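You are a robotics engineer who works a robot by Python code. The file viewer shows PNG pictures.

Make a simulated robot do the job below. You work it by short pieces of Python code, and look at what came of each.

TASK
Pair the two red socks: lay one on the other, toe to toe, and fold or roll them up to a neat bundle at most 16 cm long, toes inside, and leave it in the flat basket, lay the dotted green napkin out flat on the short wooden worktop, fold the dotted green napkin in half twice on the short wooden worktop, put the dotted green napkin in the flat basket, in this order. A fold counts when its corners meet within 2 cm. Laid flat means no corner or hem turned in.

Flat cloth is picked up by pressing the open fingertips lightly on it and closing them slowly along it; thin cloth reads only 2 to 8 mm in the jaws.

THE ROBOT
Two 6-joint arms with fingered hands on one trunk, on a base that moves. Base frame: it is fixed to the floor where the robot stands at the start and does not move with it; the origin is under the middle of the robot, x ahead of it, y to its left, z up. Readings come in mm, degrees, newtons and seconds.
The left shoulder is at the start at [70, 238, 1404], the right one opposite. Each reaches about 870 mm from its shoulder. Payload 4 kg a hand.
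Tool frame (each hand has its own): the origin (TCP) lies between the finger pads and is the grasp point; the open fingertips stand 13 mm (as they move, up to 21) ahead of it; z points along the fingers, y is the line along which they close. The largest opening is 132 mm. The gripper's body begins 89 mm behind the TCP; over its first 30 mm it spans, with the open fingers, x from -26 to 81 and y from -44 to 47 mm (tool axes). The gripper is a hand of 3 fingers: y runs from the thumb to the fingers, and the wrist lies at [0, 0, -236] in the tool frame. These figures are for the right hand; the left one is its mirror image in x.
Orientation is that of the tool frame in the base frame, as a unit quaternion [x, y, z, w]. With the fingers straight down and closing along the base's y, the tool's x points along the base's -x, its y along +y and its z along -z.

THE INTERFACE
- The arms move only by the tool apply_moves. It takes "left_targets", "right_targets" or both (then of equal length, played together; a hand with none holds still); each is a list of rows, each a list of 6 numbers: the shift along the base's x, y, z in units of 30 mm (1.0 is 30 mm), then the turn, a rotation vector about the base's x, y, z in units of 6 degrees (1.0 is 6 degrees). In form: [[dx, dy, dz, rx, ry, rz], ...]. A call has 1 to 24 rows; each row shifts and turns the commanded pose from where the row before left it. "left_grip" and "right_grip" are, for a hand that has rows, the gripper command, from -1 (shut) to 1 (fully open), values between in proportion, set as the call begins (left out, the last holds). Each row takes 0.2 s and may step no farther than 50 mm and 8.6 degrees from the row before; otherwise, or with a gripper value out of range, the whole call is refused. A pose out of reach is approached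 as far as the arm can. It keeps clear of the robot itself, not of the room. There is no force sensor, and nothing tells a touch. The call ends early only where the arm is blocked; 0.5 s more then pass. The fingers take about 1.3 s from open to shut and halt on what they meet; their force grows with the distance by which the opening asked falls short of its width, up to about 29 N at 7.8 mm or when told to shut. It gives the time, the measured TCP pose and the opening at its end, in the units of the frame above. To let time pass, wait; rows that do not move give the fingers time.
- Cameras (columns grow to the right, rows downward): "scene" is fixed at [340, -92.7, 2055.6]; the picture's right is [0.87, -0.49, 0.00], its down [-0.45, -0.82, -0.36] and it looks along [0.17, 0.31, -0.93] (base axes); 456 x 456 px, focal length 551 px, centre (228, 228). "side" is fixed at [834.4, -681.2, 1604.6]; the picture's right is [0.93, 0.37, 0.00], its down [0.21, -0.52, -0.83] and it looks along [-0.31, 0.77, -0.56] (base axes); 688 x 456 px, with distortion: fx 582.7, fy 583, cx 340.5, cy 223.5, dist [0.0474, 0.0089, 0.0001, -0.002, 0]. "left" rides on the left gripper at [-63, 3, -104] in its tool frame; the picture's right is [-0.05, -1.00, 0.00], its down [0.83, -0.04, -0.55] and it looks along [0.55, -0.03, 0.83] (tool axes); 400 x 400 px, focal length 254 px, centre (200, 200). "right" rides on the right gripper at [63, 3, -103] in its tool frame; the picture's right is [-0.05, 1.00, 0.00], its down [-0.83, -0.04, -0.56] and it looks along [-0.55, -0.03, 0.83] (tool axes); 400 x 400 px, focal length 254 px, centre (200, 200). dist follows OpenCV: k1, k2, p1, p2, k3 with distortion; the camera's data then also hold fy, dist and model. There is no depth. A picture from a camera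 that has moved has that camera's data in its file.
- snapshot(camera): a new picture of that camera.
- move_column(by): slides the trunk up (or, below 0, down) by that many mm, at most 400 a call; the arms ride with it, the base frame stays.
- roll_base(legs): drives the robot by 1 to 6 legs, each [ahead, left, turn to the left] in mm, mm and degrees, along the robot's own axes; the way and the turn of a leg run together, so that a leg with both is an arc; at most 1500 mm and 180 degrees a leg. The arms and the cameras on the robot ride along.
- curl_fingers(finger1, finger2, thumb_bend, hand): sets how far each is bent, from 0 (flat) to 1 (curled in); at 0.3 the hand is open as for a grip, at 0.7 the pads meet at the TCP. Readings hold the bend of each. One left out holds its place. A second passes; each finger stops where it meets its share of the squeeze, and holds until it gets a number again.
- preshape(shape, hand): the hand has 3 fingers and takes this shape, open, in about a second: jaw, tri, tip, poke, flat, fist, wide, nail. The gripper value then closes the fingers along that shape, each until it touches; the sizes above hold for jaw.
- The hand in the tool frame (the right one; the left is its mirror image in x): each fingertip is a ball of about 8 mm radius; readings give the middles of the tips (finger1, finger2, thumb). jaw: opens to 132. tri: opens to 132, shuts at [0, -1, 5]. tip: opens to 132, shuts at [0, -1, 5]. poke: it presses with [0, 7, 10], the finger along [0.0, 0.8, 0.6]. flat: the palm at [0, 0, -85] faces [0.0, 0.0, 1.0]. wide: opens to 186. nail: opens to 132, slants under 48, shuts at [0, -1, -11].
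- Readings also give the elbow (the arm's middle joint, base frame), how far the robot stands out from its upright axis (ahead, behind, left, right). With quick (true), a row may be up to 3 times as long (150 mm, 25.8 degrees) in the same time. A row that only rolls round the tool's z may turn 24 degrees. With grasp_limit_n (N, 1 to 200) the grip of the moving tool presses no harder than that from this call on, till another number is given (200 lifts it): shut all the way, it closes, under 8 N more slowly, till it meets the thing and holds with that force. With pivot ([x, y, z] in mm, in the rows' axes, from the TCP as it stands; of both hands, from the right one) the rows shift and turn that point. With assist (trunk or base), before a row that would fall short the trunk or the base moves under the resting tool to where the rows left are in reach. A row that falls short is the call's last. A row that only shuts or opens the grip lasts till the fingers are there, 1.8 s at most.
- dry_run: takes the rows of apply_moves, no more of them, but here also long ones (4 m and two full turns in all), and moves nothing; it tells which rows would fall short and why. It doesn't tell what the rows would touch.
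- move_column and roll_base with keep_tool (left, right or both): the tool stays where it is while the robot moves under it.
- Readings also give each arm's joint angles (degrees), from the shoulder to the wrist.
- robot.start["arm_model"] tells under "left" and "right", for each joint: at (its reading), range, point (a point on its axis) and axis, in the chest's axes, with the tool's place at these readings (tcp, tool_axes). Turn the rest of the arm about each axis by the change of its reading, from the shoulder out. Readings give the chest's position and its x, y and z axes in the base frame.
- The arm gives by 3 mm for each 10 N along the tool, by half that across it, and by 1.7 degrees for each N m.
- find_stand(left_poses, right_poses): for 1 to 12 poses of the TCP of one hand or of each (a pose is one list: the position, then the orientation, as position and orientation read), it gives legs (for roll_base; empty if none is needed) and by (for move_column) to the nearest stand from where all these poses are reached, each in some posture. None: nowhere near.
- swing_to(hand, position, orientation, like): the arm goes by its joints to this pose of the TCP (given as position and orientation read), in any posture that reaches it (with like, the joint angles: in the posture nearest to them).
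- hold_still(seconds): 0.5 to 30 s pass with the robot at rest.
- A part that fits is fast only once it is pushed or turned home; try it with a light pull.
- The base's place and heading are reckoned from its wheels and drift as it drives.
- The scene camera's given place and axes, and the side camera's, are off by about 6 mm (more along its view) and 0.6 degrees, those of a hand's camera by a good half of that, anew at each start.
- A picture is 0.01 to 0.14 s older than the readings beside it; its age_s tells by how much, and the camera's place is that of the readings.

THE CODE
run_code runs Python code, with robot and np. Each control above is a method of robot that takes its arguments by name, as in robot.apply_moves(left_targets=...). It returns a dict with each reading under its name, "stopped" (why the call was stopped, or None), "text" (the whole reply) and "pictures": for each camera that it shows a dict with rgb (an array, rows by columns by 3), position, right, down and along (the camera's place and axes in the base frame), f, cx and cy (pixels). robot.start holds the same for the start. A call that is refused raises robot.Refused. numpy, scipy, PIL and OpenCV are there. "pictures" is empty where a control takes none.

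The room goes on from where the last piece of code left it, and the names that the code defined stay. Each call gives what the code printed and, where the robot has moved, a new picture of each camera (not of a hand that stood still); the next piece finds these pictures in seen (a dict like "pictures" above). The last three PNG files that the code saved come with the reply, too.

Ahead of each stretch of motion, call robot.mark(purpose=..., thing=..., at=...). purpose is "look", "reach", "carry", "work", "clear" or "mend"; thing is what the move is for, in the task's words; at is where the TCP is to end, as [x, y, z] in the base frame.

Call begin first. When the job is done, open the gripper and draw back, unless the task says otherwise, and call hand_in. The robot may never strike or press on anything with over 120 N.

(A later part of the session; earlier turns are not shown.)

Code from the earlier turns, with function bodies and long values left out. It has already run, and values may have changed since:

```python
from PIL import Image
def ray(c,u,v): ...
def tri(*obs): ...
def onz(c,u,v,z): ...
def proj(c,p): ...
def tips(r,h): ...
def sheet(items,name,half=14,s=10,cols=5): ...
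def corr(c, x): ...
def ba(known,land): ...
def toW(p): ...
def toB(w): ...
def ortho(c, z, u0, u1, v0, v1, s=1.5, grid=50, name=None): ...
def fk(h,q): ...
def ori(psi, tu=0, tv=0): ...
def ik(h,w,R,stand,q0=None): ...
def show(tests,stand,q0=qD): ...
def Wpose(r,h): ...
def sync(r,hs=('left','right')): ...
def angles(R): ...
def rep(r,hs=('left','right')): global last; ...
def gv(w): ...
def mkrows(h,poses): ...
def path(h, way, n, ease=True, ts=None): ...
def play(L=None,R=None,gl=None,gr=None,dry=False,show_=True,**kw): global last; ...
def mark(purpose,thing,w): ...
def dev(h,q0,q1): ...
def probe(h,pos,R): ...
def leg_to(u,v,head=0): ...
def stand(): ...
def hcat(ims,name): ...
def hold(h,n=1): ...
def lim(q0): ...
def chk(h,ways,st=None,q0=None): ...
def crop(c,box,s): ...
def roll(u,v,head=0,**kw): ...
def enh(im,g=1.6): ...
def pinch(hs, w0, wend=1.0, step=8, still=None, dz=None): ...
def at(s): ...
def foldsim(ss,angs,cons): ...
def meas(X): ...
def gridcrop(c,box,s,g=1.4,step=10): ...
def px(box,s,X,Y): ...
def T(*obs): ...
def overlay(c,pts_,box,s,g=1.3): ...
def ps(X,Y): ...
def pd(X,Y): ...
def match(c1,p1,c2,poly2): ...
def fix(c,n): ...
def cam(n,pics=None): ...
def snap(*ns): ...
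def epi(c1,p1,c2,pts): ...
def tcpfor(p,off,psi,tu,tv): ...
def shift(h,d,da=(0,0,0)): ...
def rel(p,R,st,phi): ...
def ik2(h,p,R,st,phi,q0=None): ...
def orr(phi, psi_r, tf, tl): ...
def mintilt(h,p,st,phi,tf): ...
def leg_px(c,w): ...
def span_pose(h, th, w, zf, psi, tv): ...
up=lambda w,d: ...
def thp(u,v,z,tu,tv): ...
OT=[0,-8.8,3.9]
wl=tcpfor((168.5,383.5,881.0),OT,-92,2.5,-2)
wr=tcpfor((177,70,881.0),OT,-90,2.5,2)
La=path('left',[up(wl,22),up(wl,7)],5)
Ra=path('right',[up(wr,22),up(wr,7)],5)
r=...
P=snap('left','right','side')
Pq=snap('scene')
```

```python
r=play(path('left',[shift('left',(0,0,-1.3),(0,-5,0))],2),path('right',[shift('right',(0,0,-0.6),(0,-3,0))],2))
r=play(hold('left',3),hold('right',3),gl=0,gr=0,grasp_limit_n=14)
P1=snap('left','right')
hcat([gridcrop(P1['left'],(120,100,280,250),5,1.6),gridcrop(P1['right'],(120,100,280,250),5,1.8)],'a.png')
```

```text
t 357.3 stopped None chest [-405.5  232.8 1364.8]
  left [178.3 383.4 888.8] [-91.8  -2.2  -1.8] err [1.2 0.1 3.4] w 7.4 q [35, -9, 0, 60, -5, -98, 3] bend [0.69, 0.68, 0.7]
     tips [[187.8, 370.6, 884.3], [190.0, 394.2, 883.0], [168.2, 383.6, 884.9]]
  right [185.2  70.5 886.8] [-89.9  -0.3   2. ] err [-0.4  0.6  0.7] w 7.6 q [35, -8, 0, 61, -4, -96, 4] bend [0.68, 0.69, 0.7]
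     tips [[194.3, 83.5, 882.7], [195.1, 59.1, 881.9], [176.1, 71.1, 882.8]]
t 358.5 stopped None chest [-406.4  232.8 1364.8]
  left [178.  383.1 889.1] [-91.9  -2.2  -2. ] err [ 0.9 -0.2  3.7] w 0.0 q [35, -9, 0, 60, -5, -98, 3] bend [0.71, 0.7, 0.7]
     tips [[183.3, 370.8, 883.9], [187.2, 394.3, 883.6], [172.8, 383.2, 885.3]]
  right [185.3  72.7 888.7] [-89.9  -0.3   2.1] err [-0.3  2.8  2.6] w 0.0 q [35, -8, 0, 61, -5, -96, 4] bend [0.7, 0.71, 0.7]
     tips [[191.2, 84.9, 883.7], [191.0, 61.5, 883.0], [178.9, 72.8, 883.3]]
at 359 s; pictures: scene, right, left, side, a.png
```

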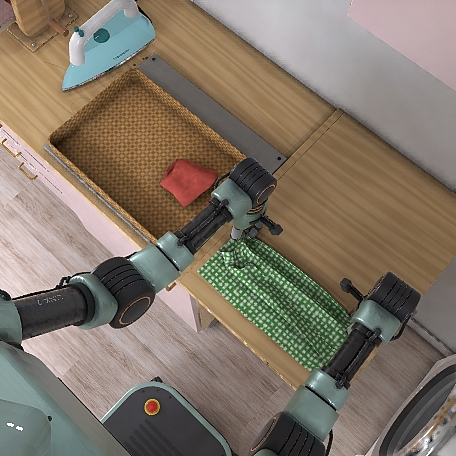

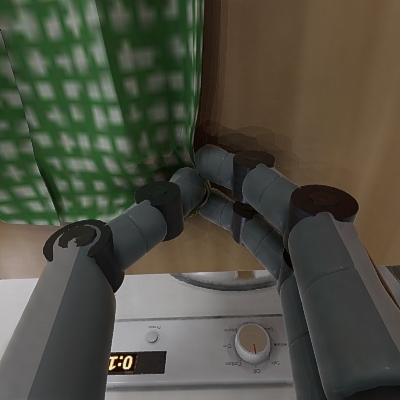

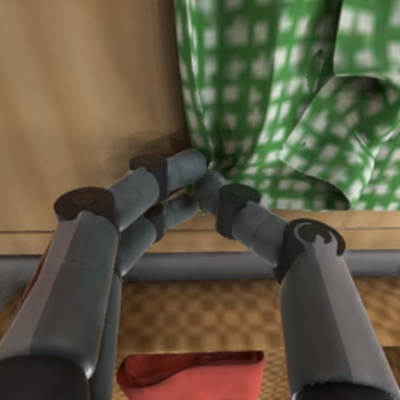

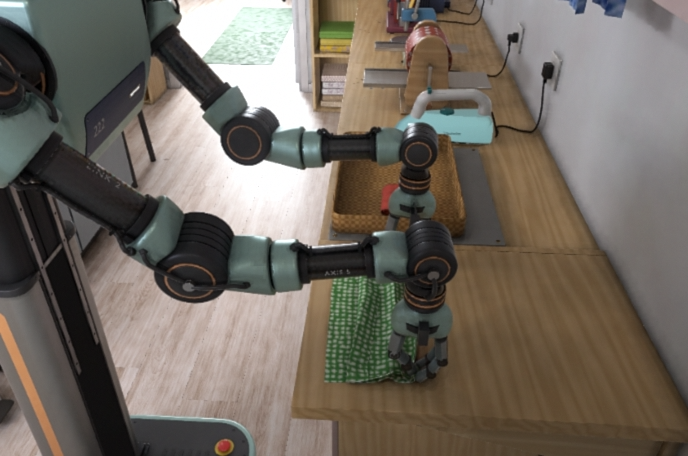

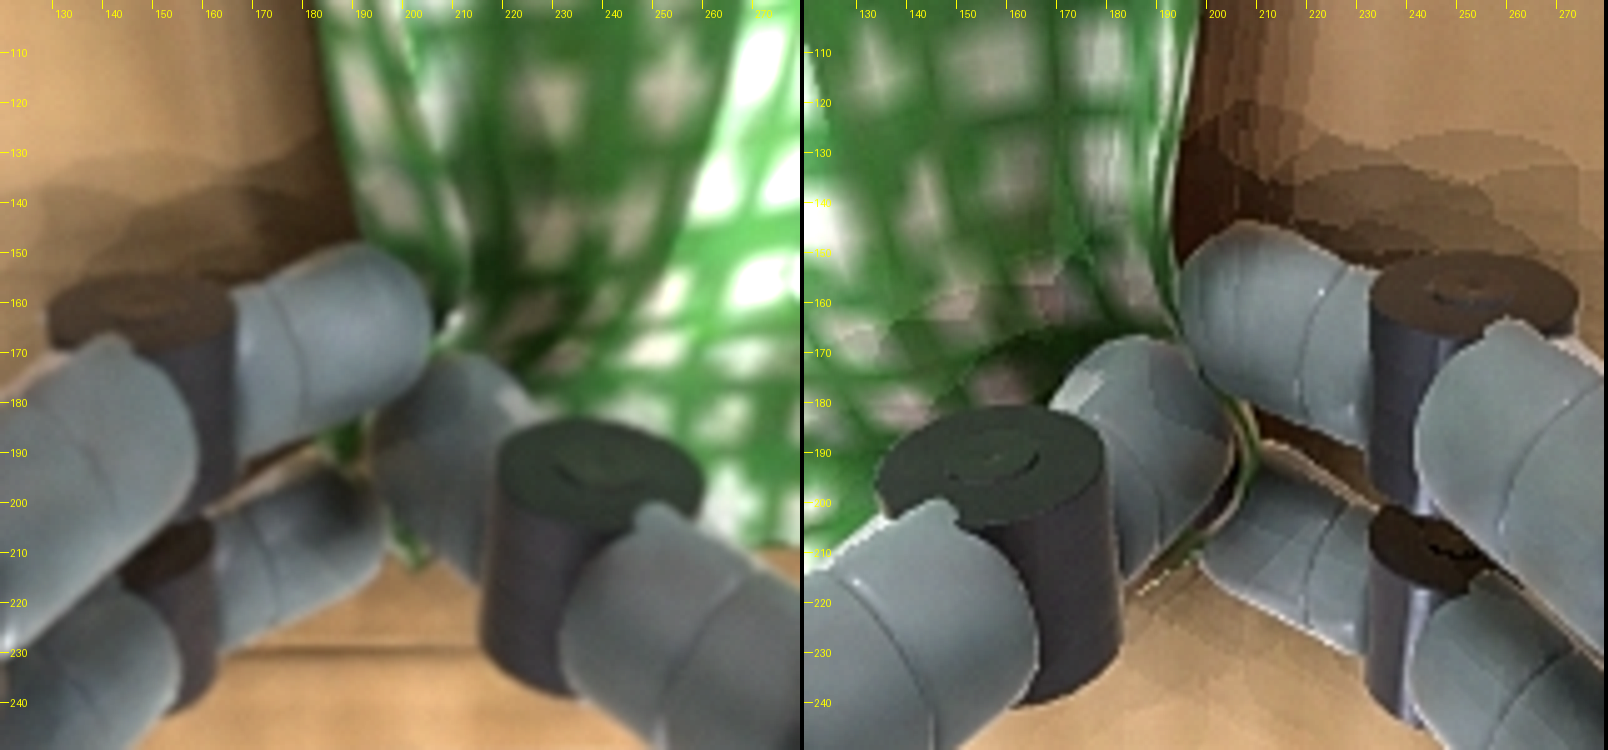

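```python
mark('mend','dotted green napkin',(165,71,920))
r=play(path('left',[(175,383.5,896,-91,1,-3),(158,384,922,-90,8,-8)],5),path('right',[(183,70,896,-90,2,3),(166,70,922,-90,8,7)],5))
P=snap('left','right','side')
hcat([gridcrop(P['left'],(120,100,280,250),5,1.6),gridcrop(P['right'],(120,100,280,250),5,1.8)],'a.png')
hcat([enh(crop(P['side'],(300,280,470,410),6),1.4)],'c.png')
```

```text
t 360.3 stopped None chest [-405.5  233.1 1364.7]
  left [158.1 385.6 922.9] [-90.    7.9  -7.6] err [0.1 1.6 0.9] w 0.0 q [23, -8, 0, 85, 0, -100, 3] bend [0.71, 0.71, 0.7]
     tips [[164.6, 373.2, 920.0], [164.8, 397.0, 917.4], [153.7, 385.1, 918.3]]
  right [165.3  72.2 922.2] [-89.7   8.    6.9] err [-0.7  2.2  0.2] w 0.0 q [24, -7, 0, 83, 0, -99, 2] bend [0.7, 0.71, 0.7]
     tips [[171.8, 84.7, 919.2], [171.9, 61.5, 916.4], [159.8, 72.8, 916.0]]
at 360 s; pictures: scene, right, left, side, a.png, c.png
```

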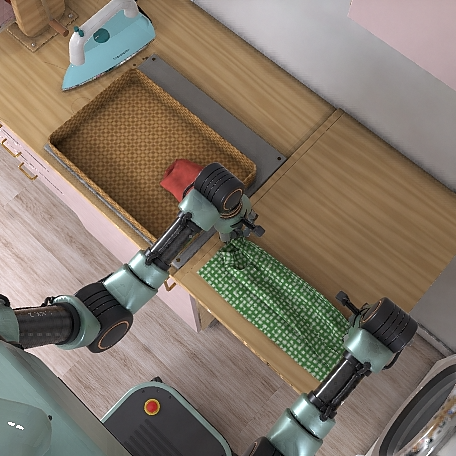

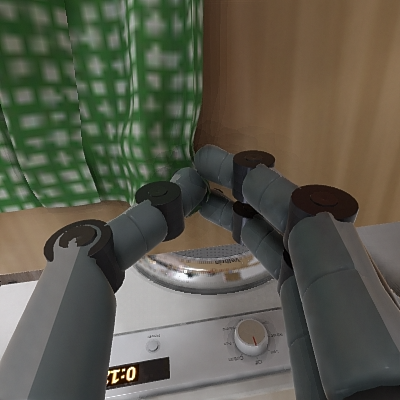

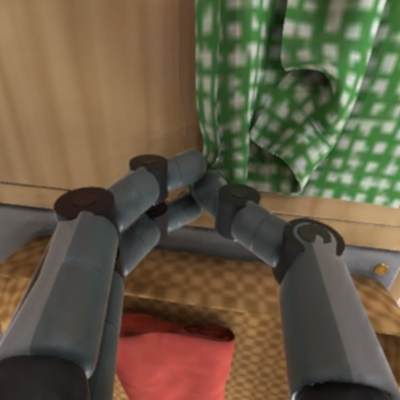

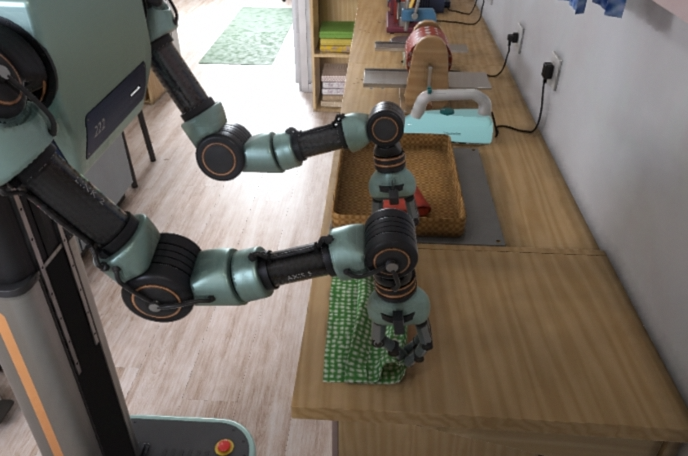

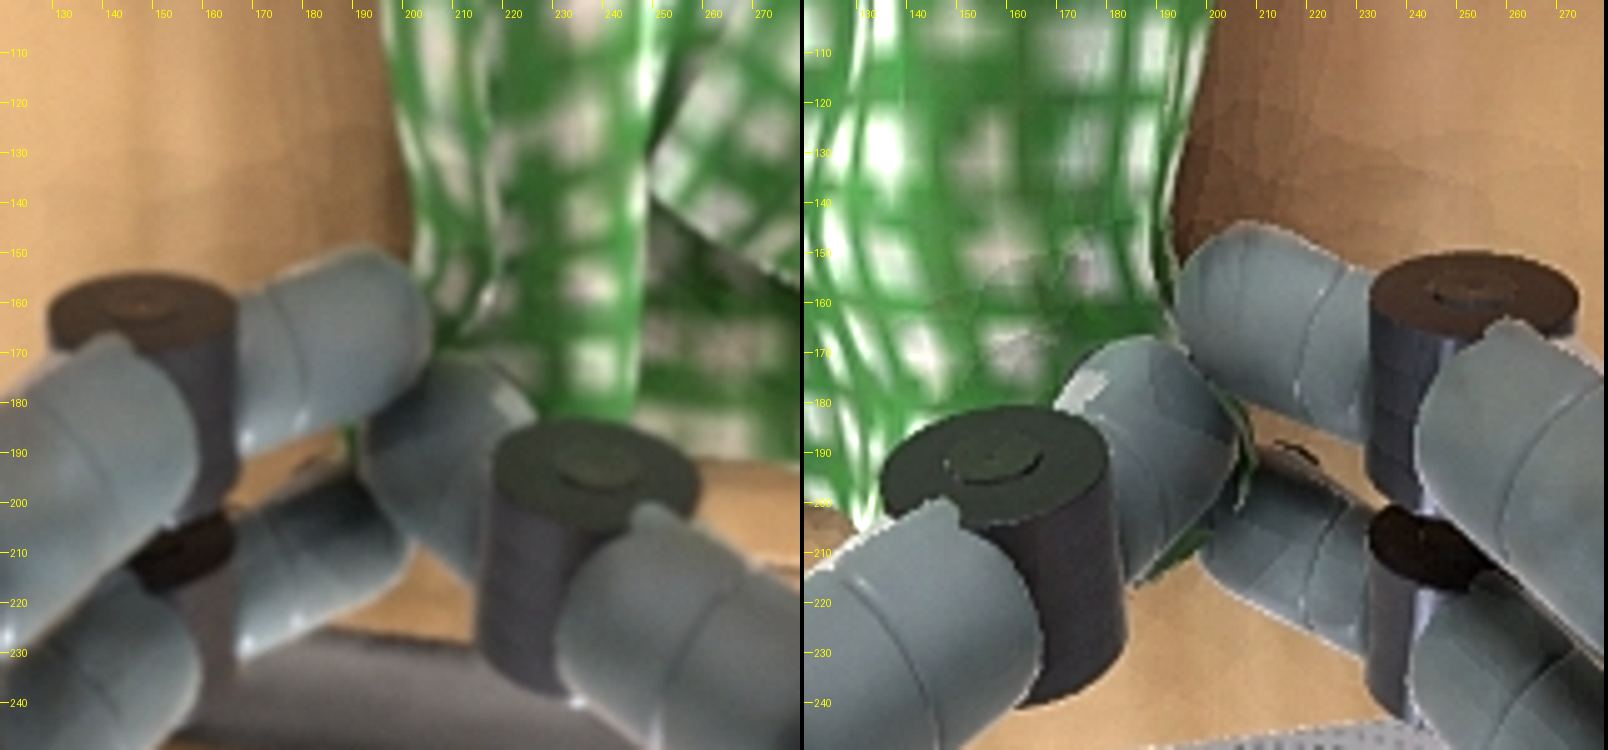

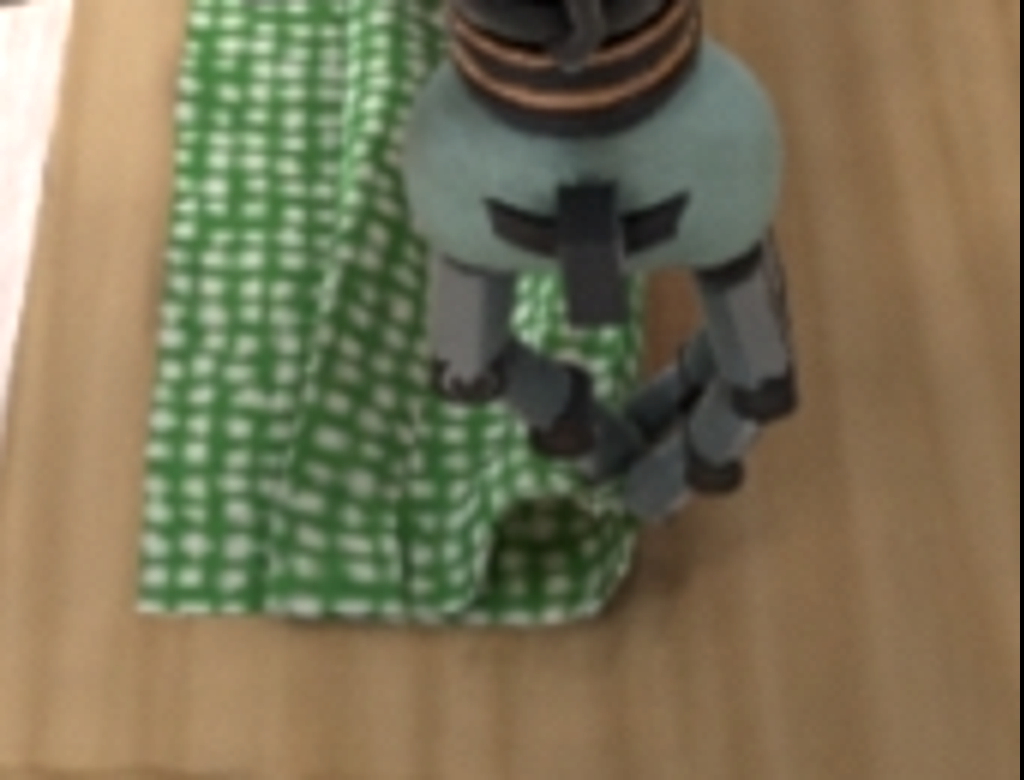

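```python
La=path('left',[(125,383.5,972,-90,15,-15),(85,383.5,1030,-90,24,-19),(62,383.5,1072,-90,29,-20)],14)
Ra=path('right',[(129,71.5,972,-90,15,13),(87,71.5,1030,-90,24,17),(62,71.5,1072,-90,29,18)],14)
t=play(La,Ra,dry=True)
if 'every row' in t['text']:
    mark('mend','dotted green napkin',(62,71.5,1072))
    r=play(La,Ra)
    P=snap('scene','left','right','side')
    hcat([enh(Image.fromarray(P[n]['rgb']).resize((700,700),Image.LANCZOS),1.4) for n in('left','right')],'a.png')
    hcat([enh(crop(P['side'],(270,150,430,410),4),1.4),enh(crop(P['scene'],(170,200,390,400),4),1.3)],'c.png')
```

```text
every row is in reach
left fingertips at the last pose, as now bent (base frame): [[499.0, 220.0, 1075.0], [494.0, 242.0, 1067.0], [487.0, 227.0, 1067.0]]
right fingertips at the last pose, as now bent (base frame): [[587.0, -53.0, 1074.0], [596.0, -74.0, 1067.0], [581.0, -67.0, 1066.0]]
t 363.6 stopped None chest [-406.9  232.7 1365.5]
  left [  59.4  382.2 1072.2] [-90.1  28.7 -20. ] err [-2.6 -1.3  0.2] w 0.0 q [5, -4, 0, 134, 16, -109, 8] bend [0.71, 0.71, 0.7]
     tips [[66.1, 369.8, 1074.4], [67.9, 392.5, 1067.2], [56.8, 380.5, 1066.6]]
  right [  61.1   71.8 1072.9] [-89.9  29.1  18.1] err [-0.9  0.3  0.9] w 0.0 q [5, -3, 0, 134, 15, -109, 8] bend [0.71, 0.71, 0.7]
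     tips [[67.9, 84.4, 1074.9], [69.6, 62.1, 1067.9], [58.1, 73.8, 1065.4]]
at 364 s; pictures: scene, right, left, side, a.png, c.png
```

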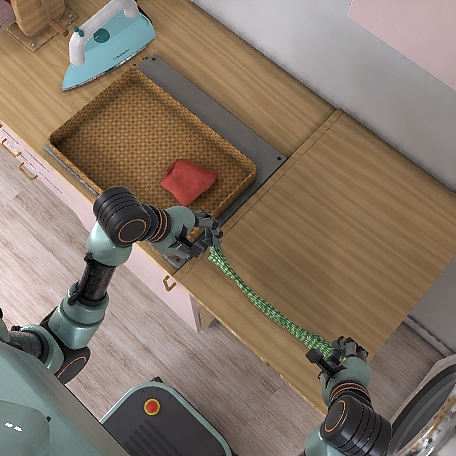

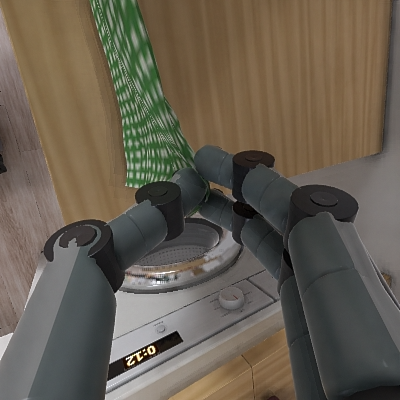

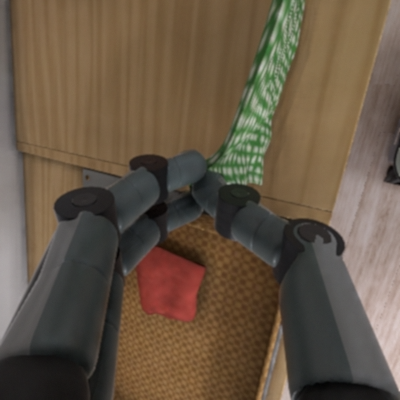

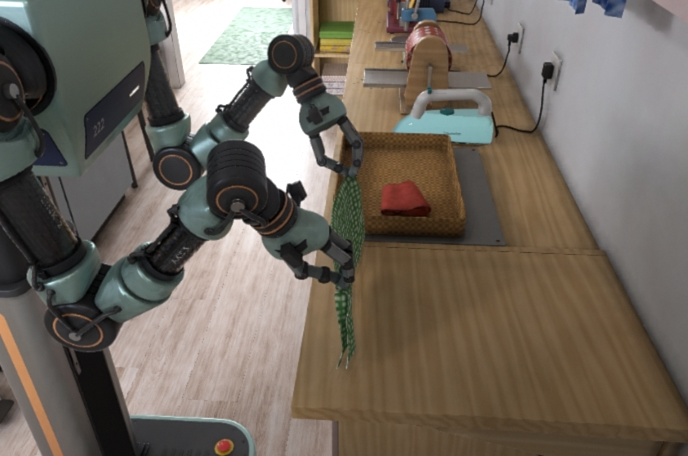

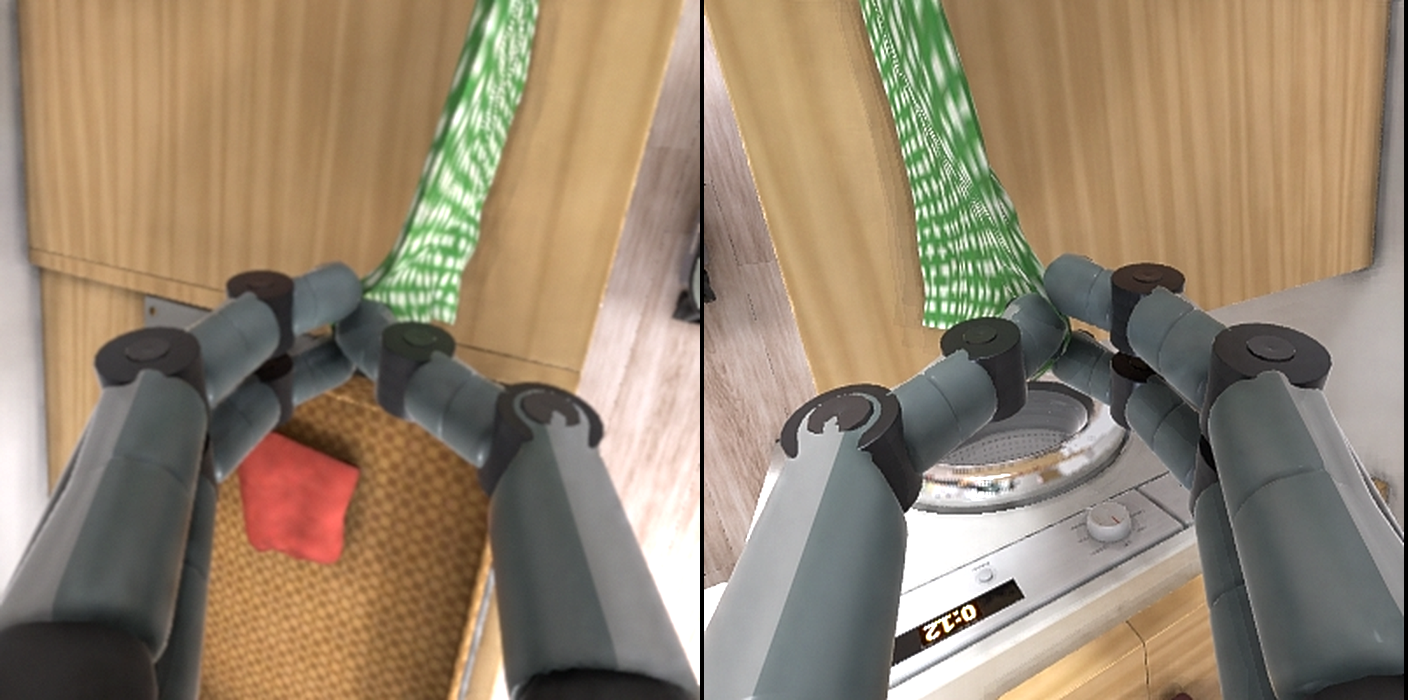

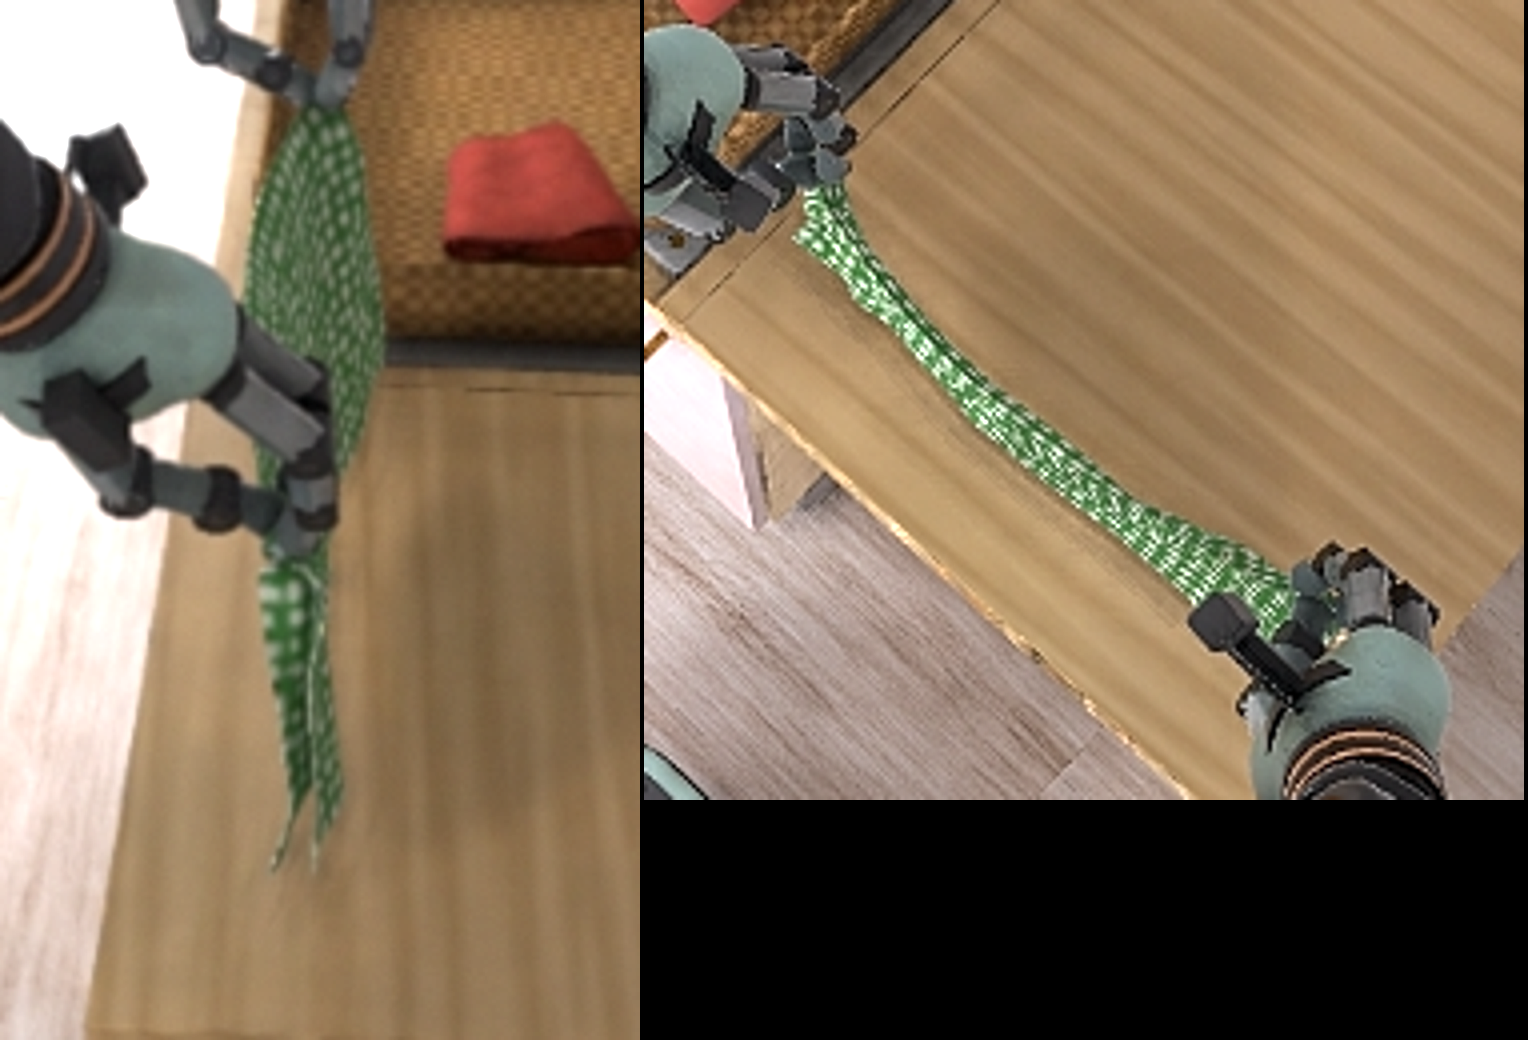

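```python
Lw=[(28,383.5,1056,-90,28,-21),(48,383.5,1025,-90,25,-20),(105,383.5,975,-90,18,-16),(165,383.5,925,-90,12,-10),(200,383.5,898,-90,9,-5),(212,383.5,894,-90,8,-4)]
Rw=[(28,71.5,1056,-90,28,19),(48,71.5,1025,-90,25,18),(105,71.5,975,-90,18,14),(165,71.5,925,-90,12,9),(200,71.5,898,-90,9,5),(212,71.5,894,-90,8,4)]
chk('left',Lw);chk('right',Rw)
La=path('left',Lw,22);Ra=path('right',Rw,22)
t=play(La,Ra,dry=True)
if 'every row' in t['text']:
    mark('work','dotted green napkin',Rw[-1])
    r=play(La,Ra)
    P=snap('scene','left','right','side')
    ortho(P['scene'],873,-30,300,-30,480,2,name='b.png')
    hcat([enh(crop(P['side'],(300,230,470,410),6),1.4)],'c.png')
```

```text
left (28, 383.5, 1056, -90, 28, -21) [  -2.   -4.    0.  138.   18. -106.    9.] err 0.0 roll margin 5.4 elbow [-322.  452. 1045.]
  left (48, 383.5, 1025, -90, 25, -20) [  -0.   -4.    0.  130.   16. -104.    7.] err 0.0 roll margin 5.0 elbow [-311.  449. 1046.]
  left (105, 383.5, 975, -90, 18, -16) [  10.   -6.    0.  110.   10. -102.    4.] err 0.0 roll margin 3.3 elbow [-255.  440. 1057.]
  left (165, 383.5, 925, -90, 12, -10) [ 22.  -7.   0.  86.   3. -96.   3.] err 0.0 roll margin 2.5 elbow [-193.  431. 1083.]
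  left (200, 383.5, 898, -90, 9, -5) [ 31.  -8.   0.  68.  -3. -90.   3.] err 0.0 roll margin 4.8 elbow [-152.  425. 1109.]
  left (212, 383.5, 894, -90, 8, -4) [ 34.  -8.   0.  62.  -3. -88.   4.] err 0.0 roll margin 5.5 elbow [-137.  425. 1121.]
  right (28, 71.5, 1056, -90, 28, 19) [  -2.   -1.    0.  138.   18. -107.   10.] err 0.0 roll margin 8.2 elbow [-320.    1. 1045.]
  right (48, 71.5, 1025, -90, 25, 18) [   0.   -2.    0.  130.   16. -104.    7.] err 0.0 roll margin 7.1 elbow [-309.    7. 1046.]
  right (105, 71.5, 975, -90, 18, 14) [  10.   -5.    0.  110.    9. -102.    4.] err 0.0 roll margin 4.4 elbow [-253.   22. 1057.]
  right (165, 71.5, 925, -90, 12, 9) [ 22.  -6.   0.  86.   3. -96.   2.] err 0.0 roll margin 3.8 elbow [-193.   30. 1082.]
  right (200, 71.5, 898, -90, 9, 5) [ 31.  -7.   0.  69.  -1. -90.   3.] err 0.0 roll margin 6.3 elbow [-152.   34. 1107.]
  right (212, 71.5, 894, -90, 8, 4) [ 34.  -7.   0.  62.  -2. -89.   3.] err 0.0 roll margin 7.0 elbow [-137.   34. 1120.]
every row is in reach
left fingertips at the last pose, as now bent (base frame): [[642.0, 265.0, 891.0], [635.0, 288.0, 889.0], [628.0, 273.0, 890.0]]
right fingertips at the last pose, as now bent (base frame): [[730.0, -8.0, 890.0], [737.0, -31.0, 889.0], [722.0, -23.0, 889.0]]
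t 370.5 stopped None chest [-405.1  234.3 1365.7]
  left [211.8 383.1 894.9] [-89.9   7.9  -4. ] err [-0.2 -0.4  0.9] w 0.0 q [33, -8, 0, 65, -4, -90, 4] bend [0.71, 0.71, 0.7]
     tips [[218.4, 370.9, 891.2], [218.5, 394.8, 890.1], [208.3, 383.1, 891.2]]
  right [212.4  72.9 894.5] [-89.9   8.1   4.2] err [0.4 1.4 0.5] w 0.0 q [33, -7, 0, 65, -2, -89, 3] bend [0.71, 0.71, 0.7]
     tips [[219.0, 85.2, 890.9], [219.0, 61.9, 889.2], [207.6, 73.5, 889.3]]
at 371 s; pictures: scene, right, left, side, b.png, c.png
```

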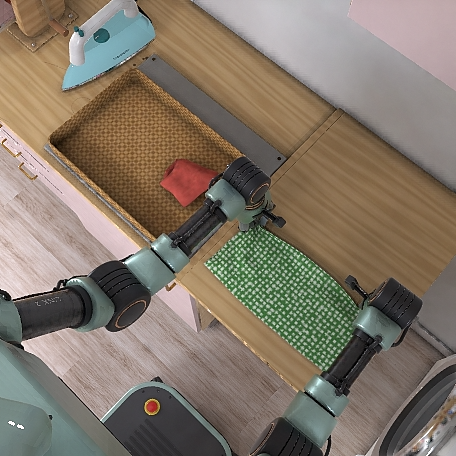

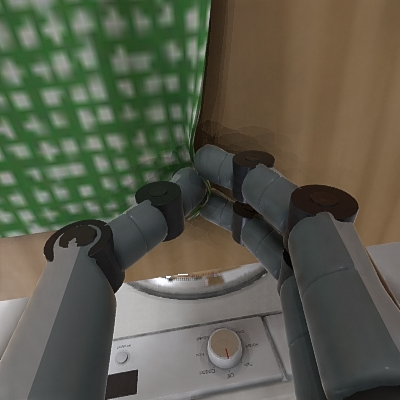

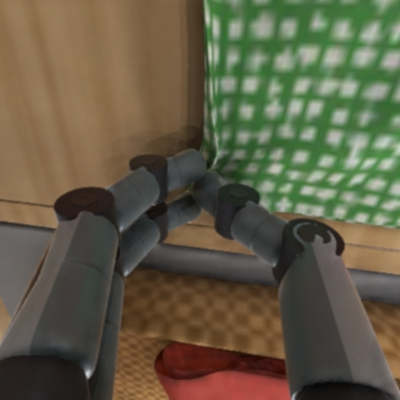

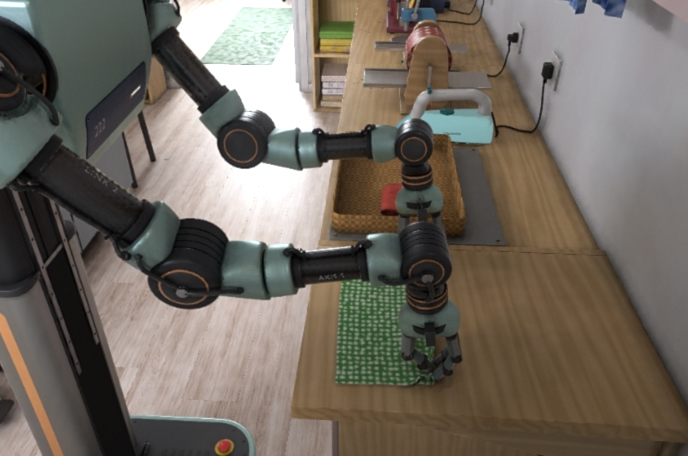

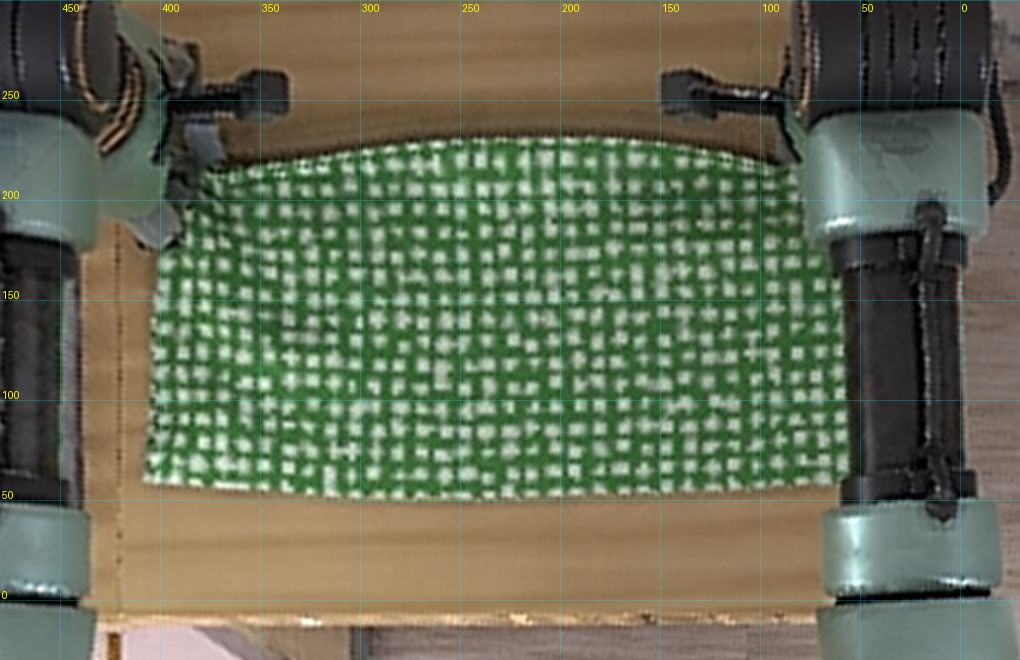

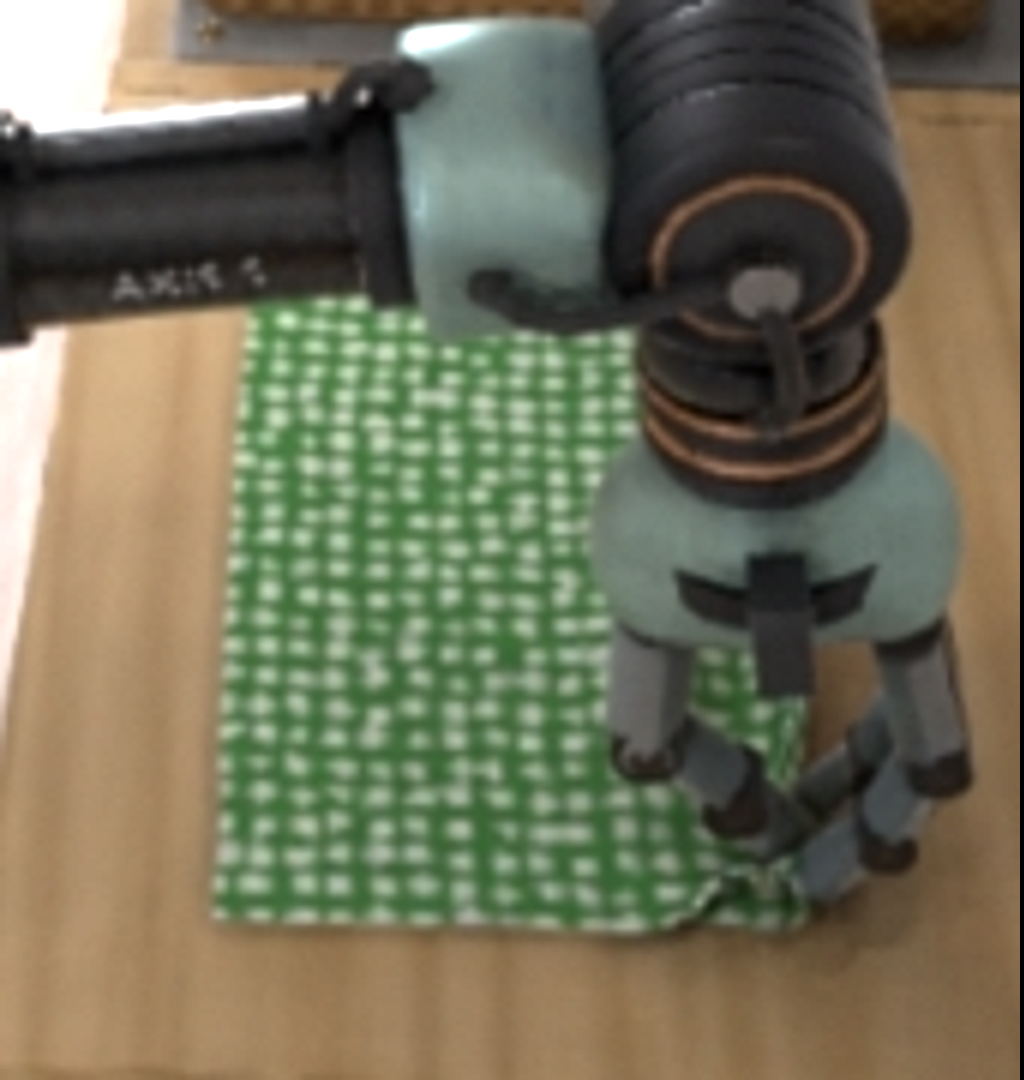

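```python
mark('clear','dotted green napkin',(262,66,960))
La=hold('left',2)+path('left',[(228,386,895,-90,6,-4),(242,389,896,-90,6,-4),(246,390,915,-90,8,-5),(235,395,965,-90,14,-9)],9)
Ra=hold('right',2)+path('right',[(228,69,895,-90,6,4),(242,66,896,-90,6,4),(246,65,915,-90,8,5),(235,60,965,-90,14,8)],9)
t=play(La,Ra,dry=True)
if 'every row' in t['text']:
    r=play(La,Ra,gl=26,gr=26,grasp_limit_n=200)
    P=snap('scene','left','right','side')
    ortho(P['scene'],873,-30,300,-30,480,2,name='b.png')
    hcat([enh(crop(P['side'],(300,230,470,410),6),1.4)],'c.png')
    hcat([enh(Image.fromarray(P[n]['rgb']).resize((800,800),Image.LANCZOS),1.4) for n in('left','right')],'a.png')
```

```text
every row is in reach
left fingertips at the last pose, as now bent (base frame): [[661.0, 283.0, 964.0], [654.0, 305.0, 960.0], [648.0, 291.0, 960.0]]
right fingertips at the last pose, as now bent (base frame): [[755.0, -12.0, 963.0], [763.0, -35.0, 960.0], [749.0, -27.0, 960.0]]
t 373.8 stopped None chest [-405.6  234.3 1365.7]
  left [234.6 394.2 962.6] [-89.8  13.6  -8.7] err [-0.4 -0.8 -2.4] w 25.8 q [35, -5, 0, 74, 4, -94, 4] bend [0.62, 0.62, 0.62]
     tips [[256.7, 381.8, 964.8], [256.1, 405.7, 960.7], [214.2, 393.2, 953.7]]
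  right [235.3  59.9 966.1] [-89.8  14.3   7.9] err [ 0.3 -0.1  1.1] w 27.9 q [35, -4, 0, 75, 4, -94, 3] bend [0.62, 0.62, 0.62]
     tips [[256.5, 71.8, 968.0], [257.6, 48.3, 965.2], [215.3, 60.6, 956.9]]
at 374 s; pictures: scene, right, left, side, b.png, c.png, a.png
```

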